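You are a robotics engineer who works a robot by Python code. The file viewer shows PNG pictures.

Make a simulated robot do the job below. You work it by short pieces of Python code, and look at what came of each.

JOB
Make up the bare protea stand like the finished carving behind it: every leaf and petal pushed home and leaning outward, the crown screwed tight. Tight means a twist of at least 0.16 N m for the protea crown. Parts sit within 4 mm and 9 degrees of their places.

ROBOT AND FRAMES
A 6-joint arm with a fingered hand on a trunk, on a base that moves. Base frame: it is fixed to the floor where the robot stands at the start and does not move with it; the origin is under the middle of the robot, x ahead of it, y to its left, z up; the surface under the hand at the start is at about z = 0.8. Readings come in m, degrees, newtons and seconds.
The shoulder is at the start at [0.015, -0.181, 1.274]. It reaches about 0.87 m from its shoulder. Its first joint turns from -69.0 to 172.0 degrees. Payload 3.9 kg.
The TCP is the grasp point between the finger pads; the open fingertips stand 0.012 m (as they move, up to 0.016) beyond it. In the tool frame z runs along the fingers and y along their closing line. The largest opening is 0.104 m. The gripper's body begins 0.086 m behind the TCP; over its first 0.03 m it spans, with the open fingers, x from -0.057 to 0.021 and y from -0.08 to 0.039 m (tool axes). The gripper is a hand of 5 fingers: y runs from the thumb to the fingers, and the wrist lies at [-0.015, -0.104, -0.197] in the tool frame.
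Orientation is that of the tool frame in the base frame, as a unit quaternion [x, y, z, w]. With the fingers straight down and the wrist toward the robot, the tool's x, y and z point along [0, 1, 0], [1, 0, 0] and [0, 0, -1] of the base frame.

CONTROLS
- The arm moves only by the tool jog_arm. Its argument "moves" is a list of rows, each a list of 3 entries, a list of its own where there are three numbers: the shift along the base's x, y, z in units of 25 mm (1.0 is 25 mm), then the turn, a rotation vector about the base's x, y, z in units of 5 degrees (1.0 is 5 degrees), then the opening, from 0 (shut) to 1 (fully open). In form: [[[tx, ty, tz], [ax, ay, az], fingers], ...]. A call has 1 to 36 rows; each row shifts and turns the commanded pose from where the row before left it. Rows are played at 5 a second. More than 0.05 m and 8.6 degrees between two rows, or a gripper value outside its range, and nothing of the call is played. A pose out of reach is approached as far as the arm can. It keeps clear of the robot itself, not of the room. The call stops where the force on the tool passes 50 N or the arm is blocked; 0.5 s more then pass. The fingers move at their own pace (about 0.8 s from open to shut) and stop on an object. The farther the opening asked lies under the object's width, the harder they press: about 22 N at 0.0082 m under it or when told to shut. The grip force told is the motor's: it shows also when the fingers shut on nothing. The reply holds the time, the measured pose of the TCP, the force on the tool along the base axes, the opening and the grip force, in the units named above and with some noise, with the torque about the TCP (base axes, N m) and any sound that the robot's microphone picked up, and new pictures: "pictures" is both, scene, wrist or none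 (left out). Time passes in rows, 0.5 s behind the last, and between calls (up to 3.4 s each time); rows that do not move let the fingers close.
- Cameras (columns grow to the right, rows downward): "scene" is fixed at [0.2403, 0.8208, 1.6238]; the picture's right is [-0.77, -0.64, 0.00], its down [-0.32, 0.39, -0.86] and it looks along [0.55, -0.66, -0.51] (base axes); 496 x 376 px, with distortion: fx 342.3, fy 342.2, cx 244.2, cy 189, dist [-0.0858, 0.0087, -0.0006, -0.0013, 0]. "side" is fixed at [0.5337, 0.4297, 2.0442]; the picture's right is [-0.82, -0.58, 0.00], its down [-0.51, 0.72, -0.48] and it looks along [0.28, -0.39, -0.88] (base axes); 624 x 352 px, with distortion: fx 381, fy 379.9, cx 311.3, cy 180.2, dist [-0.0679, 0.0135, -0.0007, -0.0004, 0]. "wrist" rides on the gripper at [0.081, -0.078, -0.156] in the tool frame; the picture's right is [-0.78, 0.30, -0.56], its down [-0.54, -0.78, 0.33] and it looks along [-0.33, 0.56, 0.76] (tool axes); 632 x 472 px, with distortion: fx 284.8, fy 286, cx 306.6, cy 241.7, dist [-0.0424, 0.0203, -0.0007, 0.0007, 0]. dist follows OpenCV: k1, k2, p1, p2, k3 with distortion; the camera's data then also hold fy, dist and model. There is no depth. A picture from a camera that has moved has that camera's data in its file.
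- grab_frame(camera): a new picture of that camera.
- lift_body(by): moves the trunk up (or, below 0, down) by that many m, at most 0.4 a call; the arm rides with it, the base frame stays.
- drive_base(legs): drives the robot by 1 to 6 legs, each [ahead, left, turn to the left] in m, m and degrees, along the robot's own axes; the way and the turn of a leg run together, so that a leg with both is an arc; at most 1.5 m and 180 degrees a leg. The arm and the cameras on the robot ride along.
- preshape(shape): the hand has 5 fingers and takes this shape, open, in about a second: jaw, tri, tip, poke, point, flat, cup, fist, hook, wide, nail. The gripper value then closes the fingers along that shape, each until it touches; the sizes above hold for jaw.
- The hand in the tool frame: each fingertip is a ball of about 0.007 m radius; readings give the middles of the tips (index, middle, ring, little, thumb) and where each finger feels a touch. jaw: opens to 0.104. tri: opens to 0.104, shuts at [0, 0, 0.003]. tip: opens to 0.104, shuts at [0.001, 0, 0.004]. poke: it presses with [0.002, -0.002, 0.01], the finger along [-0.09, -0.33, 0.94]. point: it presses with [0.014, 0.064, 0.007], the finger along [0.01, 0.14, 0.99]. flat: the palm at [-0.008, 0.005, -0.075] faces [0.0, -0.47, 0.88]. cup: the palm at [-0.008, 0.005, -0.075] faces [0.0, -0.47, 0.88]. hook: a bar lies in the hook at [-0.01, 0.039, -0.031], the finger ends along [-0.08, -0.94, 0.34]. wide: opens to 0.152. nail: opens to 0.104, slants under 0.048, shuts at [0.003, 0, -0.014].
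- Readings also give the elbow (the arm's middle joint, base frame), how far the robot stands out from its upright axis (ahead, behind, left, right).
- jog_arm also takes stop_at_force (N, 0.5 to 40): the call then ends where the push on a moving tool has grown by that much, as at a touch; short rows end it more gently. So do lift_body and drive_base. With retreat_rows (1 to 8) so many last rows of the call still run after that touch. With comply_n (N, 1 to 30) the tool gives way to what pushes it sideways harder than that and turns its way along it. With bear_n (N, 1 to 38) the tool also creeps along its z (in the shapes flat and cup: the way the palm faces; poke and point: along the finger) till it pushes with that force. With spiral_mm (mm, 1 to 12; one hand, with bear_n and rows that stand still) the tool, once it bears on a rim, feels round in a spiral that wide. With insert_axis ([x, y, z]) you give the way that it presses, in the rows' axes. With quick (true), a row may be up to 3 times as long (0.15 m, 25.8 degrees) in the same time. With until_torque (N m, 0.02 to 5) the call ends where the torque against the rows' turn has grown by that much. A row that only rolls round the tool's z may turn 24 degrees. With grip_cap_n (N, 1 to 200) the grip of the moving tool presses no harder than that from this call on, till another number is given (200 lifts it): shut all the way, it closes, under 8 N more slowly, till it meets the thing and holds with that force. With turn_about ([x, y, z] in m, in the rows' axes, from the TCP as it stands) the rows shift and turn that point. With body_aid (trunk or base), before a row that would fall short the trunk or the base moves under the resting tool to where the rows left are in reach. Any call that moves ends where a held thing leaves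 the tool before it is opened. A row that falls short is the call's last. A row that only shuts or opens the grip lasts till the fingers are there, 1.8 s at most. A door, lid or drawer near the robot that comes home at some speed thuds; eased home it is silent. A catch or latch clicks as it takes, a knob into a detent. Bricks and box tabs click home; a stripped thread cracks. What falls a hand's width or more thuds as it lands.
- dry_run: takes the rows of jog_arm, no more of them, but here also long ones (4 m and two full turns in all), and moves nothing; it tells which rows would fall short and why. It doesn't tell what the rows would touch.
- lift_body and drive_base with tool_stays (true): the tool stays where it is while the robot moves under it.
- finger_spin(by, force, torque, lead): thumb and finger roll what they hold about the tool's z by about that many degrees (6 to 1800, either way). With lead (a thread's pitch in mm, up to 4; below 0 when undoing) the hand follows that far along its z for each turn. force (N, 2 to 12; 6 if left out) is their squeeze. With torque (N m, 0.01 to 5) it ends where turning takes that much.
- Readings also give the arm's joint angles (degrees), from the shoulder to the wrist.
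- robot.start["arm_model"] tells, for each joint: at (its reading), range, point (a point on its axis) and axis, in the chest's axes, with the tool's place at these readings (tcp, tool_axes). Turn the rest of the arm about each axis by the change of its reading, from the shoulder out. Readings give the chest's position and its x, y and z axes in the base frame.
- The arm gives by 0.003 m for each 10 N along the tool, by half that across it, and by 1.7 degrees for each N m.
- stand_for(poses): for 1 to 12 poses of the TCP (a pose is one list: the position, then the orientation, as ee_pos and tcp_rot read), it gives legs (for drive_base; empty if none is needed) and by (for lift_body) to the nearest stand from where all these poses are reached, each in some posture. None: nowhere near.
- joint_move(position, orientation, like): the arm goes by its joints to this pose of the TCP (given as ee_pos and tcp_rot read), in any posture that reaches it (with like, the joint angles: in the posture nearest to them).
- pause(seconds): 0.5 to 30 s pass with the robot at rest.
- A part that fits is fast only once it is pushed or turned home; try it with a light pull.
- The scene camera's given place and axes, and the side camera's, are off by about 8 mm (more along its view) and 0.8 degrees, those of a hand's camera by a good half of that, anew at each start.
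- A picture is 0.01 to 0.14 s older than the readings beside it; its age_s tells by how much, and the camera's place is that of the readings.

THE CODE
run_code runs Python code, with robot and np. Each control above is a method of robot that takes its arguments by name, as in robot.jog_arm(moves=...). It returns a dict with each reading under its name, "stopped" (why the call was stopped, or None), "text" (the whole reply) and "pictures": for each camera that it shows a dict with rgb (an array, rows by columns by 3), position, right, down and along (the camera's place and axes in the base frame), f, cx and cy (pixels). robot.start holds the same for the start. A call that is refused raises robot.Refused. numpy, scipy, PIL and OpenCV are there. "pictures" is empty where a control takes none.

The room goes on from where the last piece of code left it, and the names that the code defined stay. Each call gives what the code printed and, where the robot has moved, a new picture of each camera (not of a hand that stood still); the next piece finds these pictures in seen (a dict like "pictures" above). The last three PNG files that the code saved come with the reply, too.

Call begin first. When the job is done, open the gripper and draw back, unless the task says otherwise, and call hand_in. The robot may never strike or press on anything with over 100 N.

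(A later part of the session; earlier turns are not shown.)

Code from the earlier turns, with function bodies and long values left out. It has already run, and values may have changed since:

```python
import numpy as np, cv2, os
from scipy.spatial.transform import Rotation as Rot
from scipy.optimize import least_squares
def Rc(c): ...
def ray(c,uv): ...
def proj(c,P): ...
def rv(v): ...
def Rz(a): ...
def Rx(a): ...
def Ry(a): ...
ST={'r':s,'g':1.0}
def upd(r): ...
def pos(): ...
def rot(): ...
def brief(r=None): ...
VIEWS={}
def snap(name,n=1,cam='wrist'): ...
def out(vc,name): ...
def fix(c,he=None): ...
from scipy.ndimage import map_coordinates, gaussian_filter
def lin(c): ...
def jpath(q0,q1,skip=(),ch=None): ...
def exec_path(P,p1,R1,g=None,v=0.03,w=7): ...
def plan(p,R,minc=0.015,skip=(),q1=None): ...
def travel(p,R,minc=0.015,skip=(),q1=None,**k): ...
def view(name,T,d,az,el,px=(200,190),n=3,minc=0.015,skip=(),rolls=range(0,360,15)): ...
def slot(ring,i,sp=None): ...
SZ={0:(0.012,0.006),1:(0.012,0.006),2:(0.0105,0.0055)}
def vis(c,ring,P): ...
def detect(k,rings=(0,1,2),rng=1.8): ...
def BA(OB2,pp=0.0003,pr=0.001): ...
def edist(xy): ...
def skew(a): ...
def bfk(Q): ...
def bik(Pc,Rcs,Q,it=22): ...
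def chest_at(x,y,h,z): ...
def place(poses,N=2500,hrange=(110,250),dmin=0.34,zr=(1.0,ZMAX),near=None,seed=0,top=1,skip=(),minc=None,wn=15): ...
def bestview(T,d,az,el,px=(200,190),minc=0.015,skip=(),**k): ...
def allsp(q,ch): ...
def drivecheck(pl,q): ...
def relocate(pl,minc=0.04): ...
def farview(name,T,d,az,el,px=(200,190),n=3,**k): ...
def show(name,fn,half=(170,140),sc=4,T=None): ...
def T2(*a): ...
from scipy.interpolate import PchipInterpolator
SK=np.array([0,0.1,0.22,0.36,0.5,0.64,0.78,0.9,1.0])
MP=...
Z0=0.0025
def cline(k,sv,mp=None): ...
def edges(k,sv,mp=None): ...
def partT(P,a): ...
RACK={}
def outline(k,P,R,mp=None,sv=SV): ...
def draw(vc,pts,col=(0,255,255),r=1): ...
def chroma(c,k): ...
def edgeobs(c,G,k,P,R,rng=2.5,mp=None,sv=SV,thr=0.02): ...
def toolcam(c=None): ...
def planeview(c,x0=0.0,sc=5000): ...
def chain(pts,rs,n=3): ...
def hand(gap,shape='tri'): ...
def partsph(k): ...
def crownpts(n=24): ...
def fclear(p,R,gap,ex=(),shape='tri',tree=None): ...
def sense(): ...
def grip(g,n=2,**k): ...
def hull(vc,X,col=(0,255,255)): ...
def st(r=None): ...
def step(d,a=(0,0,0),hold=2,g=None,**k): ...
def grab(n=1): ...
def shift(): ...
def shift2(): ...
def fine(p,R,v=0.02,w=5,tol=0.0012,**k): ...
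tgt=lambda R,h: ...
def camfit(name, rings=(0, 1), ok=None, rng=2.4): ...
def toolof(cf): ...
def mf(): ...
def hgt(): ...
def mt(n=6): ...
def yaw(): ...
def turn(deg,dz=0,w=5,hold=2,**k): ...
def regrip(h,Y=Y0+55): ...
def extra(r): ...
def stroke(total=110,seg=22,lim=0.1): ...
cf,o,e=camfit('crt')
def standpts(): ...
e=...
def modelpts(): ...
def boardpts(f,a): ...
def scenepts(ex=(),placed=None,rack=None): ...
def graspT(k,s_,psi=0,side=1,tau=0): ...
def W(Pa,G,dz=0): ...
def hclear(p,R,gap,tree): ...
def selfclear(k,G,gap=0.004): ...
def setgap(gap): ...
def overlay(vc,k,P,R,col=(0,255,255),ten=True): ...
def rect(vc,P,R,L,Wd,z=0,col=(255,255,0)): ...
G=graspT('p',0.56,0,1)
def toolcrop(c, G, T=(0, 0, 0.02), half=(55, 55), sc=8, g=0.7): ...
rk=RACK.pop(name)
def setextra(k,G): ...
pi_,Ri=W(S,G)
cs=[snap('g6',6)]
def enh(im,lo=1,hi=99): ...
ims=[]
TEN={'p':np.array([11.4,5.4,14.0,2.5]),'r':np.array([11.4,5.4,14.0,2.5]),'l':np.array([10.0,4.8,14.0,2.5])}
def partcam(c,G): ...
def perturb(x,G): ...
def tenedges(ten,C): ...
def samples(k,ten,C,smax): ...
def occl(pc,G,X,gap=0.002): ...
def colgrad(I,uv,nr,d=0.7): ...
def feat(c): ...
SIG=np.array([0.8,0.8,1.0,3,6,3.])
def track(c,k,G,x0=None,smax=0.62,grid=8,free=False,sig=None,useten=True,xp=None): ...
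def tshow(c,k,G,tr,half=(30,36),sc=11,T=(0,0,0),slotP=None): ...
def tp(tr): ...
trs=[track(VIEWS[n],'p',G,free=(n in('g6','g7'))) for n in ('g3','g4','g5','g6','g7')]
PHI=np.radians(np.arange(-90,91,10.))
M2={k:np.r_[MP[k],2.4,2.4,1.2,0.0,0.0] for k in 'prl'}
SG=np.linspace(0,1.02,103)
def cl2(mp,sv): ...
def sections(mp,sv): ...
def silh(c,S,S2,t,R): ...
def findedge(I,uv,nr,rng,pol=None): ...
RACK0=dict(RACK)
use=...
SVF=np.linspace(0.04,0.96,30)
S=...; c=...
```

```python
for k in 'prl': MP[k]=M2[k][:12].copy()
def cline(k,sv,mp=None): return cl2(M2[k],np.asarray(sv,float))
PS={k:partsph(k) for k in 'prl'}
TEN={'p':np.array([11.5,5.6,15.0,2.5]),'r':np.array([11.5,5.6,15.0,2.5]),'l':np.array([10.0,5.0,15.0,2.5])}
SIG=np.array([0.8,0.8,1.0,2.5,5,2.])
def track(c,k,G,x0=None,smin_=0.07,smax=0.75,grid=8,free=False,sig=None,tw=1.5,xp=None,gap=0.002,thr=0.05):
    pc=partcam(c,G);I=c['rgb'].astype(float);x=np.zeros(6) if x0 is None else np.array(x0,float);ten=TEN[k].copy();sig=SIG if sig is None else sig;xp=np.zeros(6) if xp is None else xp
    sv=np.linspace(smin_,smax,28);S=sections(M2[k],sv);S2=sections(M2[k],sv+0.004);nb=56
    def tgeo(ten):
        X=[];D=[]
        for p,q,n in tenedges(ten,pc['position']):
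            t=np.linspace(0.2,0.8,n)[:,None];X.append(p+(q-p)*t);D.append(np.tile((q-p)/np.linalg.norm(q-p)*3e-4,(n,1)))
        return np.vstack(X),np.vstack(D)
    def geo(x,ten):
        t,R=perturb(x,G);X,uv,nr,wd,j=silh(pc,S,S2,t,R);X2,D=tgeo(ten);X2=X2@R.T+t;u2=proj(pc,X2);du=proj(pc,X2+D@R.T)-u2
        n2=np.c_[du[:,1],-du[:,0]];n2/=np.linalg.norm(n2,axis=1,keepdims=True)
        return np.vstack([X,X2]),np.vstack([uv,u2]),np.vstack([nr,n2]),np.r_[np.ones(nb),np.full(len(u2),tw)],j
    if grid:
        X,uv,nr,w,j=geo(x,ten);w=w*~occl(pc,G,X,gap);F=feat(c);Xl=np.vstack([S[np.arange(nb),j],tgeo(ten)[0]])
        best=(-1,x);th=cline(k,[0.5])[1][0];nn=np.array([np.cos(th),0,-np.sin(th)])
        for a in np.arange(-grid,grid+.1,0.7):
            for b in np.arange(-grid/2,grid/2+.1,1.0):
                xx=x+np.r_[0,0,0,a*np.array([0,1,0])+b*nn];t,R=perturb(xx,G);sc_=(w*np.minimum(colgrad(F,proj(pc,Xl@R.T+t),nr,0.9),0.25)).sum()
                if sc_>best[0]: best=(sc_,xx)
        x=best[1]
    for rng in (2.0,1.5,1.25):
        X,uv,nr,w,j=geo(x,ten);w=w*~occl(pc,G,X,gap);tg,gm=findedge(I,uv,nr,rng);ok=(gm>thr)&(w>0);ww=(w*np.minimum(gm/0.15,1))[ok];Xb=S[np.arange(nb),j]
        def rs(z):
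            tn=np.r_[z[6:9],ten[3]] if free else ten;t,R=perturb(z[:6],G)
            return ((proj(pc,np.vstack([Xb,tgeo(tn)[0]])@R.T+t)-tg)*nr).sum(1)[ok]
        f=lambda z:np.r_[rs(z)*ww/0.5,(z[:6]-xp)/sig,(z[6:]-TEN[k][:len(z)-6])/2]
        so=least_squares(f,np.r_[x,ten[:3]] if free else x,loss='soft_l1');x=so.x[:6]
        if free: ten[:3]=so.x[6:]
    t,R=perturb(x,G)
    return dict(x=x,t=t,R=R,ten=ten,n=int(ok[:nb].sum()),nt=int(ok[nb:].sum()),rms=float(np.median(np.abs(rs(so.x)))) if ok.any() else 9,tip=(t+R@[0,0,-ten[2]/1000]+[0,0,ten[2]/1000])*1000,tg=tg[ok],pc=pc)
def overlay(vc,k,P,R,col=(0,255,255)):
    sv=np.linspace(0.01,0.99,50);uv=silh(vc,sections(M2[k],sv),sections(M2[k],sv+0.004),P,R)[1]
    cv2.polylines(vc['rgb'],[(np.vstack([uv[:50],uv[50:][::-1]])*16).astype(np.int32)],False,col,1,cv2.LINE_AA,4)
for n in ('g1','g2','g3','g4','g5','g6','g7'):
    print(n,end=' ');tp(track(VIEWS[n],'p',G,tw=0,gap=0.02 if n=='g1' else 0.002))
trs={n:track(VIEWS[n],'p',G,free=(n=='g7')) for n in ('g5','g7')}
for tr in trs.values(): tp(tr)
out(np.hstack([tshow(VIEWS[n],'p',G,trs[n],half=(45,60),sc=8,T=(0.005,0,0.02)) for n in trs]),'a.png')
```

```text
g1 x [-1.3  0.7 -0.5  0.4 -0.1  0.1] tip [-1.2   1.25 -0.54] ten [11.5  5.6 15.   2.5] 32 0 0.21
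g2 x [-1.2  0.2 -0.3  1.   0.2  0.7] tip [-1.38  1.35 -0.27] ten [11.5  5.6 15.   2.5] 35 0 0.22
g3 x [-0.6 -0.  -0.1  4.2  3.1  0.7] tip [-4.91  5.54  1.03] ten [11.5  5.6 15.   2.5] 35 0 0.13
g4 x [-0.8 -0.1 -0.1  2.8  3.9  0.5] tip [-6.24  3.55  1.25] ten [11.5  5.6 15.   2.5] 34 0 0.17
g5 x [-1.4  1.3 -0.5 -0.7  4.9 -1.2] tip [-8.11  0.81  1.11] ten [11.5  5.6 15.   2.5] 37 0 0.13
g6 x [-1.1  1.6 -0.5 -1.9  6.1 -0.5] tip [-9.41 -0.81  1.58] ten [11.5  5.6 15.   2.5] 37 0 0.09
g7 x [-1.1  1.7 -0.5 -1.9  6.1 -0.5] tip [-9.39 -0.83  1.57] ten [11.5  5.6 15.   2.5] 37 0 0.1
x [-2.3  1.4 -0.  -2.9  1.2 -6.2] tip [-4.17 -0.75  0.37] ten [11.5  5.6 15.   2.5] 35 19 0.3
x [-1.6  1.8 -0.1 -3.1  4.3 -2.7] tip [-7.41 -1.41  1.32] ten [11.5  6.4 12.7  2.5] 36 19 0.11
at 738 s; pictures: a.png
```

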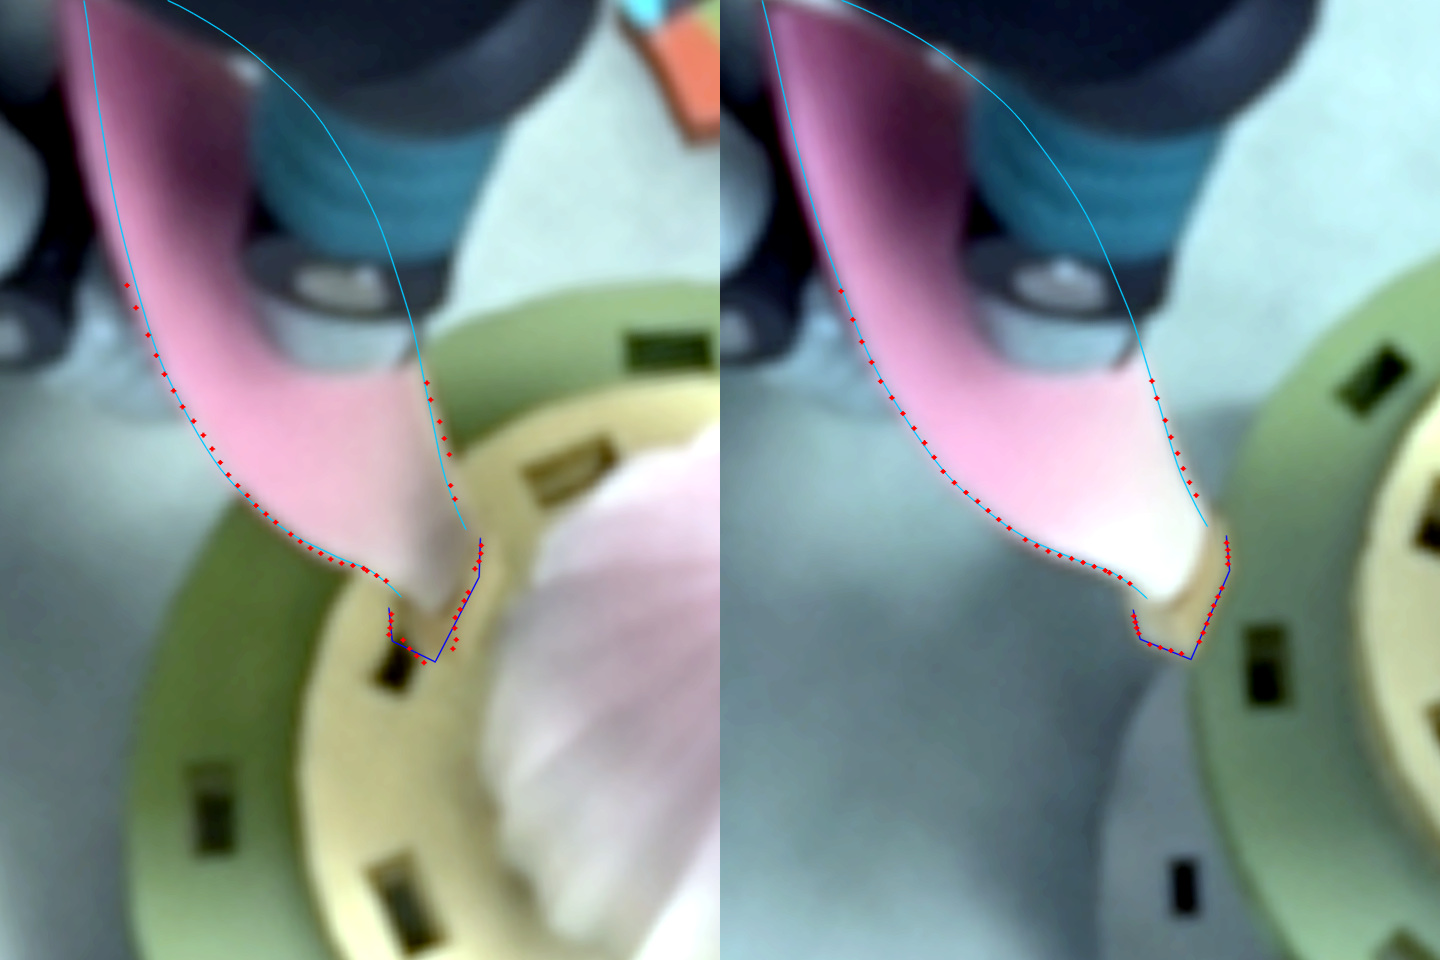

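```python
def newG(G,tr):
    # tool pose in the true part frame
    return tr['R'].T@(G[0]-tr['t']),tr['R'].T@G[1]
TEN['p']=np.array([11.5,6.0,14.0,2.5])
tr=track(VIEWS['g7'],'p',G,sig=np.array([1.5,1.5,1.0,1.0,2,1.0]),xp=np.array([-0.5,0.5,0,-1,5,-0.5]),tw=3);tp(tr)
G2=newG(G,tr)
p,R=W(S,G2,0.035);fine(pos()+[0.015,0.035,0],R);fine(p,R);p,R=W(S,G2,0.019);fine(p,R,stop_at_force=2);brief()
def partpose(cf,G):
    p_,R_=toolof(cf);Rp=R_@G[1].T;return p_-Rp@G[0],Rp
def inslot(cf,G,S):
    P,Rp=partpose(cf,G);return Rp.T@(S[0]-P),Rp.T@Rz(S[1])
c=snap('i0',5);cf,o,e=camfit('i0');print([(x[1],x[2]) for x in o],np.round(e,2).tolist())
sp_=inslot(cf,G2,S);print(sp_[0]*1000,np.degrees(Rot.from_matrix(sp_[1]).as_rotvec()))
tr=track(c,'p',G2,grid=0,sig=np.array([0.3,0.3,0.3,1.5,1.5,0.5]));tp(tr)
out(tshow(c,'p',G2,tr,sc=14,slotP=sp_),'a.png')
```

```text
x [-1.9  2.2  0.5 -3.4  4.1 -2.8] tip [-7.5  -1.5   1.93] ten [11.5  6.  14.   2.5] 36 19 0.13
Traceback (most recent call last):
  File "code71", line 8, in <module>
    p,R=W(S,G2,0.035);fine(pos()+[0.015,0.035,0],R);fine(p,R);p,R=W(S,G2,0.019);fine(p,R,stop_at_force=2);brief()
        ~^^^^^^^^^^^^
  File "code63", line 18, in W
    def W(Pa,G,dz=0): P,a=Pa;return P+Rz(a)@G[0]+[0,0,dz],Rz(a)@G[1]
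                      ^^^
ValueError: too many values to unpack (expected 2)
at 738 s; pictures: none, as the robot has not moved
```

```python
SL=slot(0,4)
p,R=W(SL,G2,0.035);fine(pos()+[0.015,0.035,0],R);fine(p,R);p,R=W(SL,G2,0.019);fine(p,R,stop_at_force=2);brief()
def partpose(cf,G):
    p_,R_=toolof(cf);Rp=R_@G[1].T;return p_-Rp@G[0],Rp
def inslot(cf,G,S):
    P,Rp=partpose(cf,G);return Rp.T@(S[0]-P),Rp.T@Rz(S[1])
c=snap('i0',5);cf,o,e=camfit('i0');print([(x[1],x[2]) for x in o],np.round(e,2).tolist())
sp_=inslot(cf,G2,SL);print(sp_[0]*1000,np.degrees(Rot.from_matrix(sp_[1]).as_rotvec()))
tr=track(c,'p',G2,grid=0,sig=np.array([0.3,0.3,0.3,1.5,1.5,0.5]));tp(tr)
out(tshow(c,'p',G2,tr,sc=14,slotP=sp_),'a.png')
```

```text
t 746.4 p [ 0.8279 -0.3498  1.0996] F [0.0, -0.1, -0.1] T [0.0, 0.01, 0.0] gap 0.0002 gf 22.2 q [56.8, 13.6, 0.0, 59.7, 4.2, -90.2, 16.4]  
[(0, 0), (0, 1), (0, 5), (0, 6), (0, 7), (1, 4), (1, 5), (1, 6), (1, 7)] [[0.08, 0.01], [-0.13, -0.95], [0.0, 0.0], [-0.05, 0.07], [-0.09, 0.04], [0.21, -0.06], [-0.03, 0.02], [0.03, -0.01], [0.02, 0.1]]
[  0.2904  -1.8001 -17.5815] [-0.3234 -0.287   0.1117]
x [-0.2 -0.2  0.  -0.9 -0.1 -0.1] tip [ 0.   -1.29 -0.03] ten [11.5  6.  14.   2.5] 35 13 0.15
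at 746 s; pictures: scene, wrist, side, a.png
```

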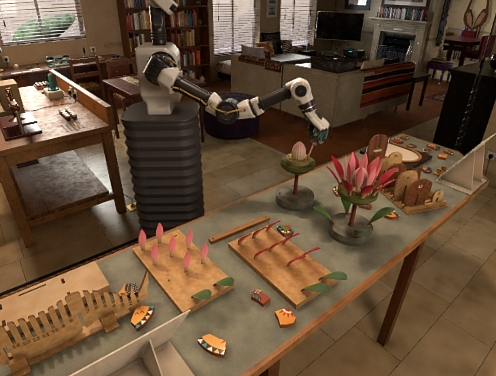

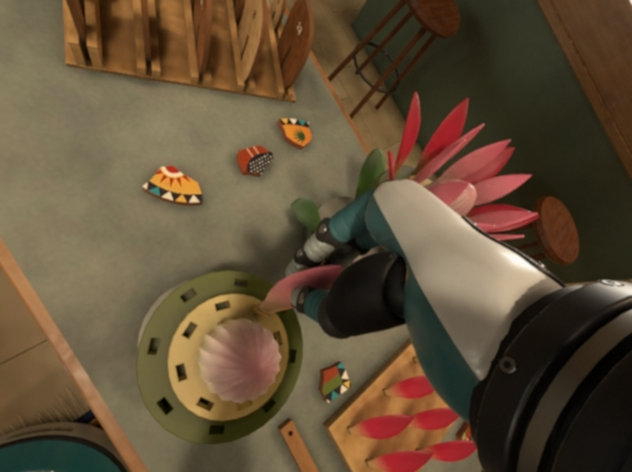

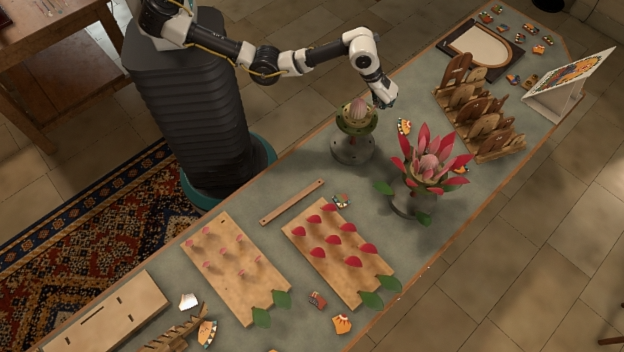

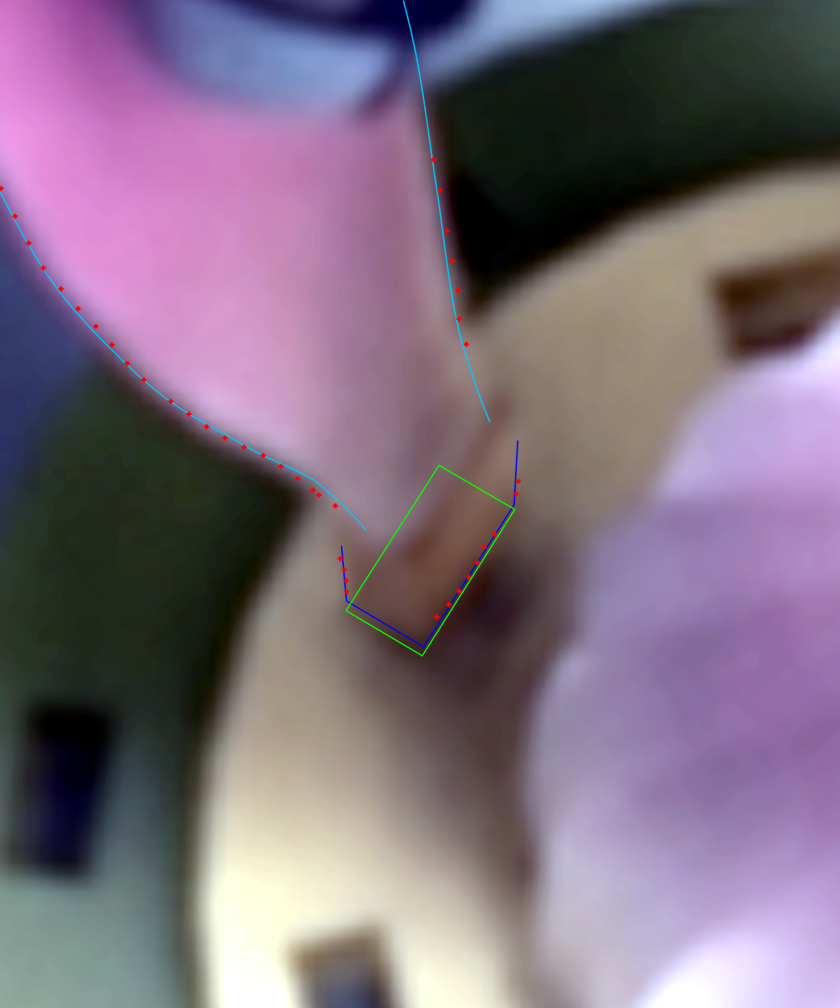

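```python
Ra=Rz(SL[1]);step(Ra@[0.3,-0.5,0],hold=2)
def state(name='i1',n=2,k='p',Gx=None,Sx=None,**kw):
    Gx=Gx or G2;Sx=Sx or SL
    c=snap(name,n);cf,o,e=camfit(name);sp_=inslot(cf,Gx,Sx);tr=track(c,k,Gx,grid=0,sig=np.array([0.3,0.3,0.3,1.5,1.5,0.5]),**kw);return c,sp_,tr
z0=0
for i in range(9):
    step((0,0,-1.0),hold=3);z0+=1;F=Ra.T@mf();c,sp_,tr=state();print(z0,np.round(sp_[0]*1000,1),np.round(tr['tip'],1),np.round(F,2),extra(ST['r']))
    if F[2]>1.5: break
out(tshow(c,'p',G2,tr,sc=14,slotP=sp_),'a.png')
```

```text
1 [  0.2  -1.9 -16. ] [-3.8  1.   1.1] [-0.07 -0.19  0.06] []
2 [ -0.4  -1.5 -15.4] [-0.6 -0.2  0.5] [0.21 0.04 0.59] []
3 [ -0.3  -1.3 -15.3] [ 1.3  0.1 -0. ] [ 0.71 -0.03  2.32] []
at 750 s; pictures: scene, wrist, side, a.png
```

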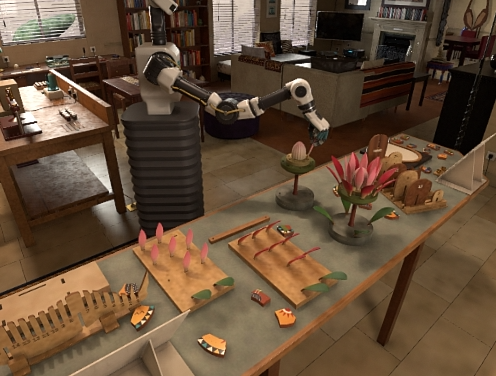

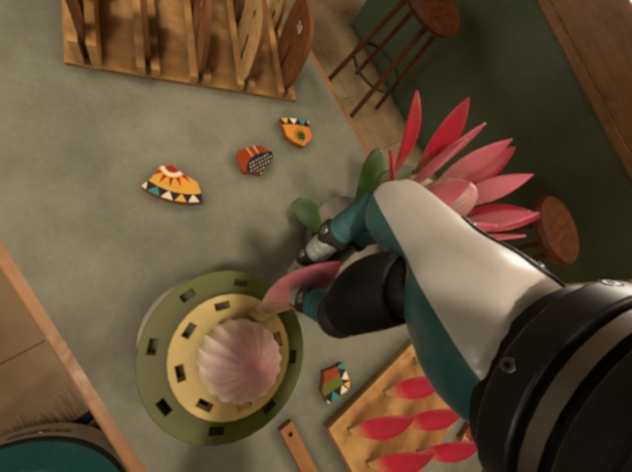

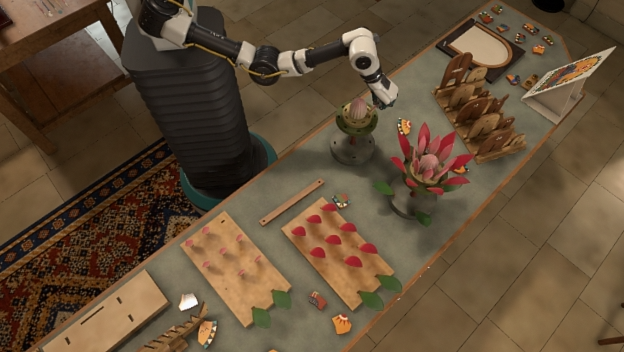

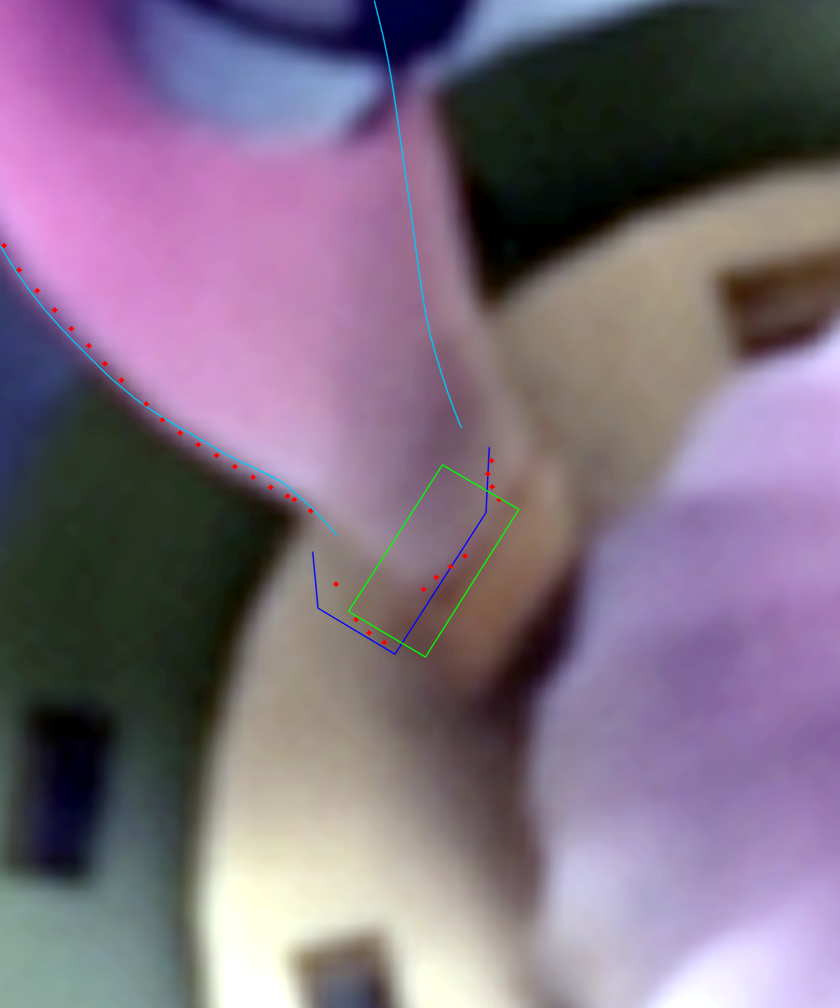

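```python
ims=[]
step((0,0,6),hold=2)
for i in range(3):
    c=snap('i2',3);cf,o,e=camfit('i2');sp_=inslot(cf,G2,SL);tr=track(c,'p',G2,grid=6,sig=np.array([0.3,0.3,0.3,1.5,3,0.5]),tw=0.5);tp(tr);print(np.round(sp_[0]*1000,1),mf())
    if i!=1: ims.append(tshow(c,'p',G2,tr,sc=11,slotP=sp_))
    upd(robot.pause(seconds=3))
print(ST['r']['fingertips'],ST['r']['touch'])
out(np.hstack(ims),'a.png')
```

```text
x [ 0.3  0.9  0.   0.1  3.8 -0.6] tip [-4.79  1.25  1.34] ten [11.5  6.  14.   2.5] 37 17 0.2
[ -0.3  -0.3 -20.8] [-0.07  0.29  0.21]
x [ 0.  -0.1  0.  -0.2  3.3  0. ] tip [-4.38 -0.38  1.15] ten [11.5  6.  14.   2.5] 37 18 0.18
[ -0.4  -0.4 -21.2] [-0.05 -0.18 -0.03]
x [ 0.1 -0.5  0.1  2.1  2.9  0.3] tip [-3.8   2.23  1.16] ten [11.5  6.  14.   2.5] 37 19 0.19
[ -0.4  -0.3 -21. ] [ 0.    0.03 -0.09]
[[0.0108, 0.0065, 0.0039], [-0.0098, 0.0057, 0.0029], [-0.0263, -0.0049, -0.0661], [-0.0368, -0.0058, -0.071], [-0.0004, -0.0075, 0.0019]] [[0.0099, 0.0015, 0.0049], [-0.0082, 0.0004, 0.0027], None, None, [-0.0001, -0.0026, 0.002]]
at 760 s; pictures: scene, wrist, side, a.png
```

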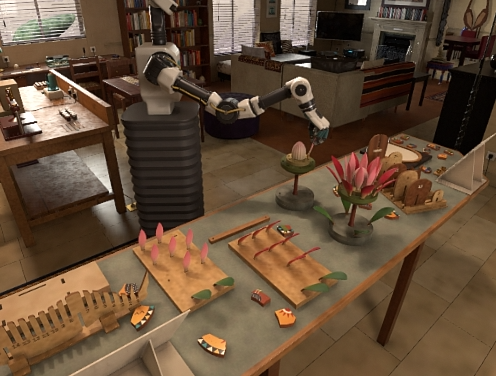

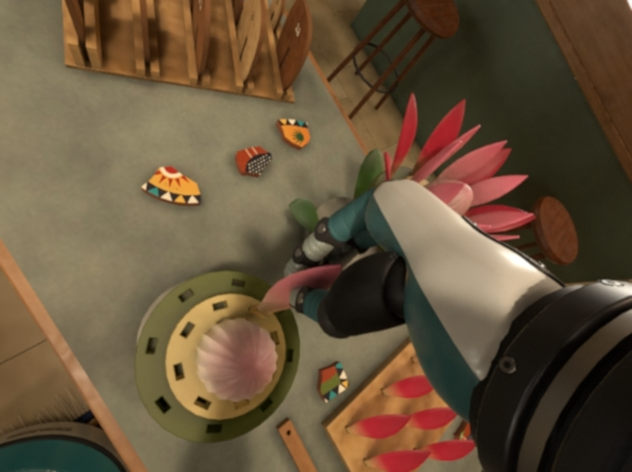

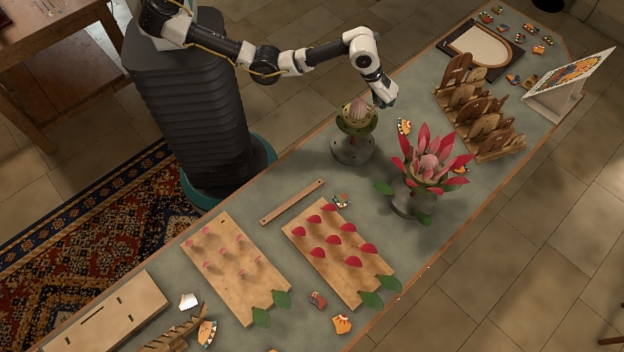

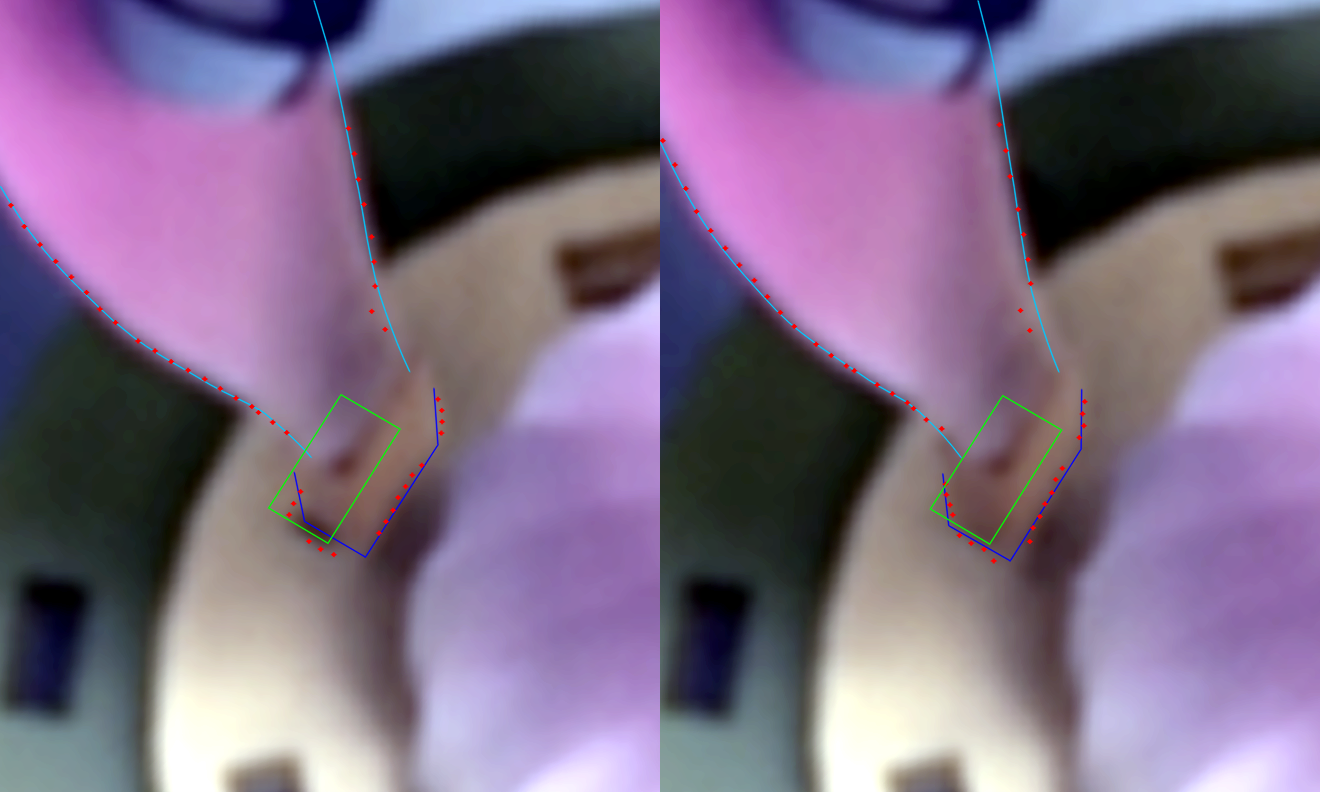

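```python
step((0,0,25),hold=1);fine(pos()+[-0.035,-0.08,0.01],rot())
xs=tr['x']
def tt(lbl,n=2):
    global xs
    c=snap('t',n);tr=track(c,'p',G2,x0=xs,grid=3,sig=np.array([0.6,0.6,0.3,2.5,5,0.7]));xs=tr['x'];ft_=np.array(ST['r']['fingertips'])[[0,1,4]]*1000
    print(lbl,np.round(tr['tip'],1),np.round(tr['x'],1),ST['r']['grasp_force'],ft_.round(1).tolist());return c,tr
c,tr=tt('start');ims=[tshow(c,'p',G2,tr,sc=10)]
for d in [(0,0,-1),(0,0,-1),(2,0,0),(0,2,0),(0,0,10),(0,0,-10),(0,0,0),(0,0,0)]:
    step(d,hold=2);tt(str(d))
step((0,0,0),hold=3,grip_cap_n=8);tt('cap8')
for d in [(0,0,-1),(0,0,-1),(2,0,0),(0,2,0),(0,0,10),(0,0,-10),(0,0,0),(0,0,0)]:
    step(d,hold=2);c,tr=tt(str(d))
ims.append(tshow(c,'p',G2,tr,sc=10));out(np.hstack(ims),'a.png')
```

```text
start [-1.6 -1.4  0.5] [ 0.  -0.3  0.1 -1.5  1.3 -3.2] 22.0 [[7.8, 6.9, 4.3], [-10.2, 4.5, 1.6], [0.0, -6.3, 2.0]]
(0, 0, -1) [-1.7  2.9  0.4] [-0.4 -0.3 -0.   2.5  0.9  0.6] 21.7 [[7.5, 5.7, 4.3], [-7.0, 5.2, 2.3], [-0.5, -7.8, 3.0]]
(0, 0, -1) [ 0.4 -1.1 -0.1] [-0.3 -1.3 -0.   0.4 -0.5  1.3] 22.1 [[7.5, 5.7, 4.3], [-10.9, 4.6, 3.1], [-1.7, -7.4, 3.4]]
(2, 0, 0) [ 0.1 -0.8 -0. ] [-0.2 -1.5  0.   0.7 -0.3  1. ] 22.3 [[7.5, 5.7, 4.3], [-10.9, 4.6, 3.1], [-1.7, -7.4, 3.4]]
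(0, 2, 0) [ 0.1 -0.8 -0. ] [-0.2 -1.4  0.   0.8 -0.3  1.6] 22.0 [[7.5, 5.7, 4.3], [-10.9, 4.6, 3.1], [-1.7, -7.4, 3.4]]
(0, 0, 10) [ 0.1 -0.8 -0. ] [-0.2 -1.5  0.   0.8 -0.2  1.4] 21.7 [[7.5, 5.7, 4.3], [-10.9, 4.6, 3.1], [-1.7, -7.4, 3.4]]
(0, 0, -10) [ 0.1 -0.8 -0.1] [-0.2 -1.4  0.   0.7 -0.3  1.6] 22.1 [[7.5, 5.7, 4.3], [-10.9, 4.6, 3.1], [-1.7, -7.4, 3.4]]
(0, 0, 0) [ 0.  -0.8 -0. ] [-0.2 -1.4  0.   0.7 -0.2  1.4] 22.3 [[7.5, 5.7, 4.3], [-10.9, 4.6, 3.1], [-1.7, -7.4, 3.4]]
(0, 0, 0) [ 0.1 -0.9 -0.1] [-0.2 -1.4  0.   0.7 -0.3  1.2] 21.7 [[7.5, 5.7, 4.3], [-10.9, 4.6, 3.1], [-1.7, -7.4, 3.4]]
cap8 [-0.4  0.5  0.1] [-0.3 -1.1 -0.   1.8 -0.   2.7] 8.2 [[8.4, 6.5, 3.8], [-7.7, 6.0, 4.0], [-1.7, -7.4, 3.4]]
(0, 0, -1) [ 0.3 -1.3 -0.2] [-0.4 -1.  -0.   0.1 -0.6  1.5] 8.2 [[8.4, 6.5, 3.8], [-9.4, 5.9, 3.3], [-0.9, -9.1, 2.7]]
(0, 0, -1) [ 0.5 -1.3 -0.2] [-0.5 -0.7 -0.  -0.2 -0.8  1.3] 8.2 [[8.4, 6.5, 3.8], [-9.4, 5.9, 3.3], [-0.9, -9.1, 2.7]]
(2, 0, 0) [ 0.8 -1.5 -0.3] [-0.5 -0.7 -0.  -0.4 -1.   0.7] 7.8 [[8.4, 6.5, 3.8], [-9.4, 5.9, 3.3], [-0.9, -9.1, 2.7]]
(0, 2, 0) [-1.  -2.   0.3] [ 0.  -0.3  0.  -1.3  0.8 -0.1] 7.6 [[9.7, 8.2, 3.4], [-9.7, 5.9, 3.3], [-0.1, -7.9, 3.4]]
(0, 0, 10) [-1.  -2.   0.2] [-0.  -0.3  0.  -1.3  0.7 -0.2] 7.9 [[9.7, 8.2, 3.4], [-9.7, 5.9, 3.3], [-0.1, -7.9, 3.4]]
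(0, 0, -10) [-0.6 -1.8  0.1] [-0.3 -0.7  0.  -0.7  0.2  0.3] 8.4 [[9.0, 6.8, 4.3], [-9.7, 5.9, 3.3], [-1.2, -7.7, 3.2]]
(0, 0, 0) [-0.6 -1.8  0. ] [-0.4 -0.6  0.  -0.7  0.2  0.5] 7.7 [[9.0, 6.8, 4.3], [-9.7, 5.9, 3.3], [-1.2, -7.7, 3.2]]
(0, 0, 0) [-0.6 -1.8  0. ] [-0.3 -0.6  0.  -0.7  0.2  0.6] 7.7 [[9.0, 6.8, 4.3], [-9.7, 5.9, 3.3], [-1.2, -7.7, 3.2]]
at 779 s; pictures: scene, wrist, side, a.png
```

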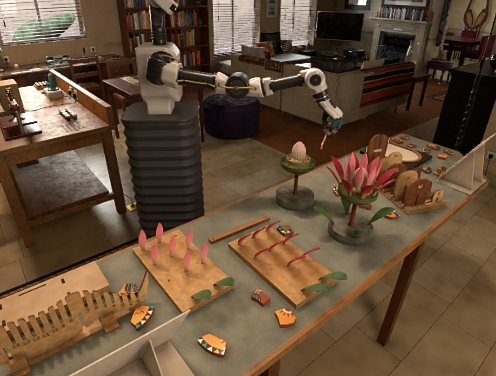

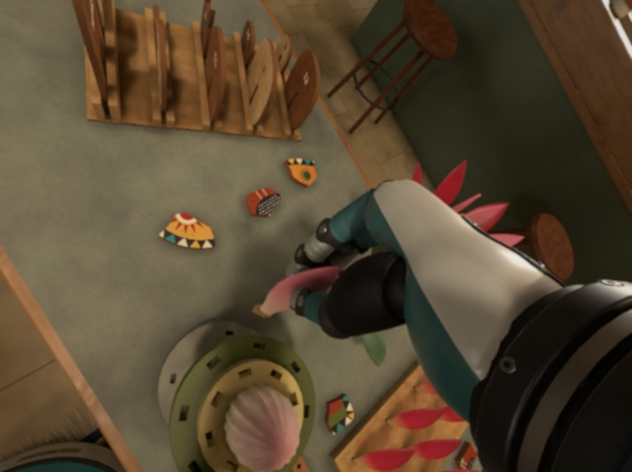

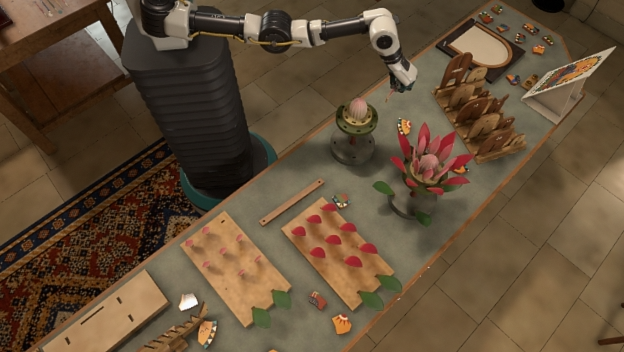

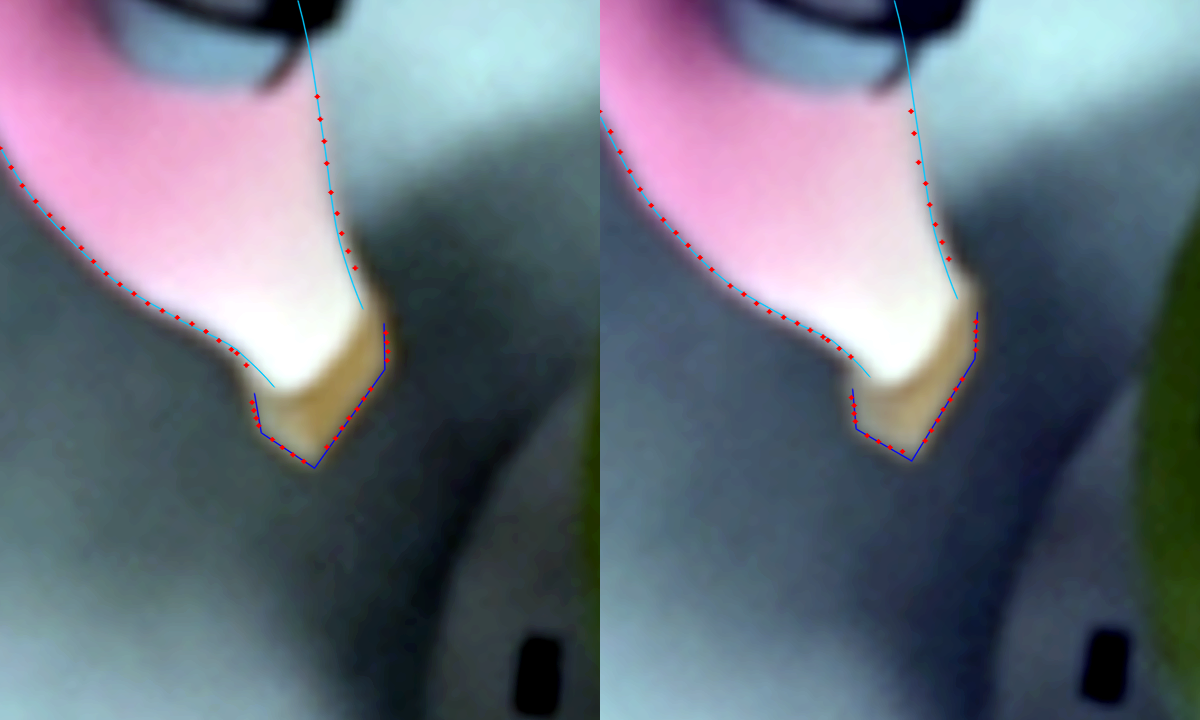

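```python
step((0,0,0),hold=4,grip_cap_n=200);TEN['p']=np.array([11.5,5.8,16.0,2.5])
for i in range(2): step((0,0,1),hold=2);c,tr=tt('full')
G3=newG(G2,tr)
def tilted(k,S,G,al,be,off,dz):
    # al>0: top inward (inner edge lowest); be>0: -y end lowest. off: tenon bottom centre in slot frame (mm); dz: lowest corner above surface (mm)
    L,Wd,H,_=TEN[k]/1000;Rt=Ry(-al)@Rx(be);low=abs(np.sin(np.radians(al)))*Wd/2+abs(np.sin(np.radians(be)))*L/2
    o=np.array([off[0]/1000,off[1]/1000,dz/1000+low])-Rt@[0,0,-H];Ra=Rz(S[1])
    return S[0]+Ra@(o+Rt@G[0]),Ra@Rt@G[1]
def tipstate(k,G,S,tr=None,n=2,name='i1',**kw):
    c=snap(name,n);cf,o,e=camfit(name);P,Rp=partpose(cf,G);Ra=Rz(S[1]);H=TEN[k][2]/1000
    nom=Ra.T@(P+Rp@[0,0,-H]-S[0])*1000
    tr=track(c,k,G,x0=None if tr is None else tr['x'],grid=3,sig=np.array([0.5,0.5,0.3,2.5,4,0.7]),**kw)
    tip=Ra.T@(P+Rp@(tr['t']+tr['R']@[0,0,-H])-S[0])*1000;ang=np.degrees(Rot.from_matrix(Ra.T@Rp@tr['R']).as_rotvec())
    return dict(c=c,nom=nom,tip=tip,ang=ang,tr=tr,sp=inslot(cf,G,S))
def pr(lbl,s_,S): print(lbl,'nom',np.round(s_['nom'],1),'tip',np.round(s_['tip'],1),'ang',np.round(s_['ang'],1),'F',np.round(Rz(S[1]).T@mf(),2),extra(ST['r']) or '')
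p,R=tilted('p',SL,G3,7,8,(2,2.5),20);fine(pos()+[0.015,0.04,0],R);fine(p,R)
p,R=tilted('p',SL,G3,7,8,(2,2.5),3);fine(p,R,stop_at_force=2)
s0=tipstate('p',G3,SL,tw=0.7);pr('above',s0,SL)
out(tshow(s0['c'],'p',G3,s0['tr'],sc=13,slotP=s0['sp']),'a.png')
```

```text
full [ 2.1 -3.3 -0.6] [-0.6  1.5 -0.1 -3.4 -1.9 -0. ] 21.9 [[9.1, 7.2, 4.4], [-7.1, 5.8, 2.2], [1.4, -8.5, 2.6]]
full [-2.2  0.2  0.4] [-0.2  0.5 -0.  -0.2  1.5 -0. ] 22.1 [[8.1, 6.4, 3.8], [-8.4, 4.9, 2.6], [-0.4, -6.8, 1.8]]
above nom [1.6 1.5 4.2] tip [-2.2  1.5  5.1] ang [ 8.6 -3.6  1.3] F [-0.17 -0.42 -0.06]
at 791 s; pictures: scene, wrist, side, a.png
```

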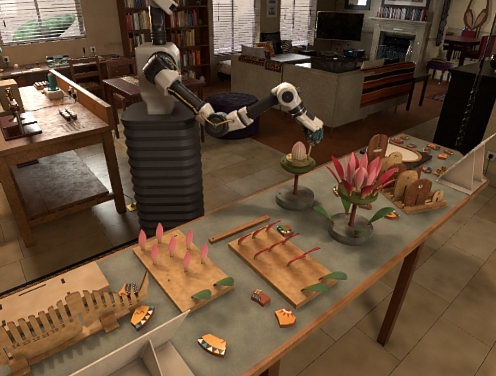

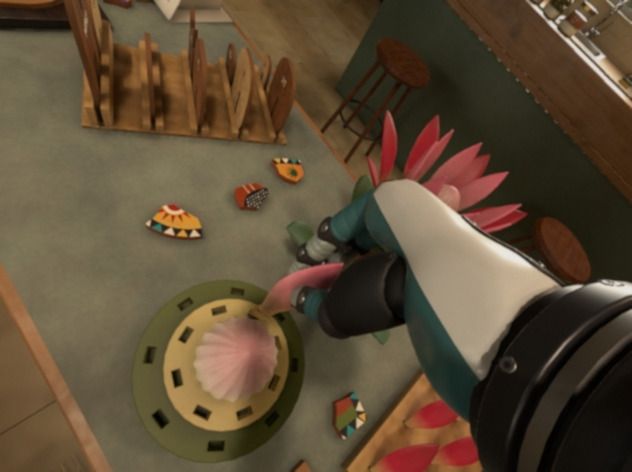

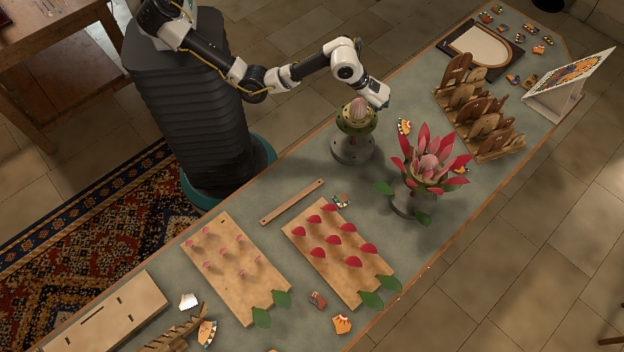

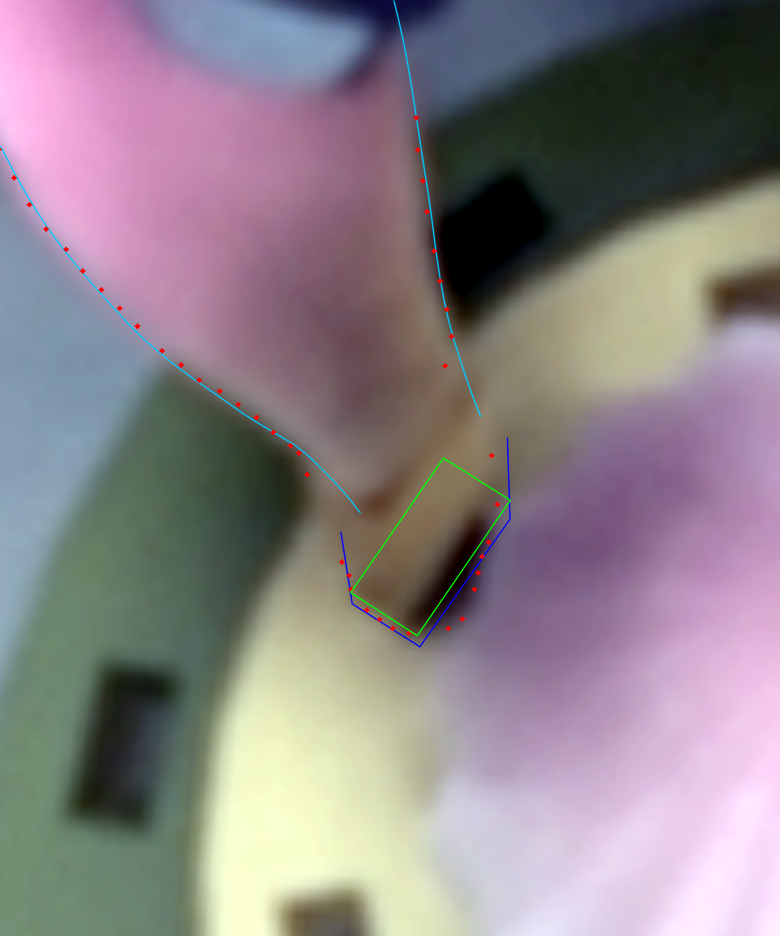

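```python
Ra=Rz(SL[1]);ims=[]
def look(lbl):
    s_=tipstate('p',G3,SL,tw=0);pr(lbl,s_,SL);ims.append(tshow(s_['c'],'p',G3,s_['tr'],half=(22,26),sc=9,slotP=s_['sp']));return s_
def sheet(ims,fn,n=4):
    ims=list(ims)
    while len(ims)%n: ims.append(ims[0]*0)
    out(np.vstack([np.hstack(ims[i:i+n]) for i in range(0,len(ims),n)]),fn)
look('start')
for i in range(7):
    step((0,0,-0.8),hold=3);s_=look('down')
    if mf()[2]>0.5: break
for i in range(6):
    F=mf()[2];dz=-0.6 if F<0.5 else (0.3 if F>1.5 else -0.1)
    step(Ra@[-0.8,-0.8,dz],hold=3);s_=look('slide')
sheet(ims[-12:],'a.png')
```

```text
start nom [1.6 1.5 4.2] tip [-0.7  0.6  4.6] ang [ 7.6 -5.   0.8] F [-0.17 -0.42 -0.06] 
down nom [1.5 1.5 3.7] tip [-0.9  0.6  4.1] ang [ 7.7 -5.   0.8] F [-0.05  0.   -0.36] 
down nom [1.5 1.3 3.7] tip [-0.8  0.3  4. ] ang [ 7.7 -5.1  0.8] F [-0.04  0.22 -0.33] 
down nom [0.7 1.9 1.9] tip [-1.7  1.1  2.3] ang [ 8.  -4.9  0.7] F [-0.13 -0.26  0.22] 
down nom [1.  1.3 1.2] tip [-1.4  0.4  1.7] ang [ 7.9 -4.9  0.7] F [ 0.09  0.04 -0.35] 
down nom [ 1.3  1.4 -0.1] tip [-1.3  1.   0.4] ang [ 8.2 -4.7  0.7] F [ 0.29 -0.01  0.02] 
down nom [ 1.2  1.5 -0.4] tip [-1.4  1.1  0.1] ang [ 8.3 -4.6  0.6] F [-0.24 -0.02  0.42] 
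down nom [ 1.3  0.9 -2. ] tip [-1.4  1.2 -1.4] ang [ 8.7 -4.9  0.8] F [0.02 0.23 0.09] 
slide nom [ 0.7 -0.1 -2.3] tip [-1.9  1.8 -1.4] ang [10.1 -5.2  1. ] F [-0.16  0.33  0.53] 
slide nom [-0.8 -0.6 -2.3] tip [-1.5  1.7 -1.6] ang [10.5 -6.7  1.1] F [0.38 0.87 0.38] 
slide nom [-1.7 -1.8 -3.4] tip [-1.2  1.1 -2.8] ang [11.  -7.7  1.2] F [0.23 0.49 0.77] 
slide nom [-2.4 -2.7 -3.6] tip [-1.9  1.9 -2.5] ang [12.4 -7.7  1.2] F [0.42 0.33 0.53] 
slide nom [-3.8 -2.9 -3.4] tip [-1.3  1.  -2.8] ang [11.7 -9.2  1.5] F [ 0.29  0.92 -0.05] 
slide nom [-4.2 -3.  -3.5] tip [-1.   0.9 -3. ] ang [11.7 -9.8  1.5] F [0.54 1.14 0.38]
at 803 s; pictures: scene, wrist, side, a.png
```

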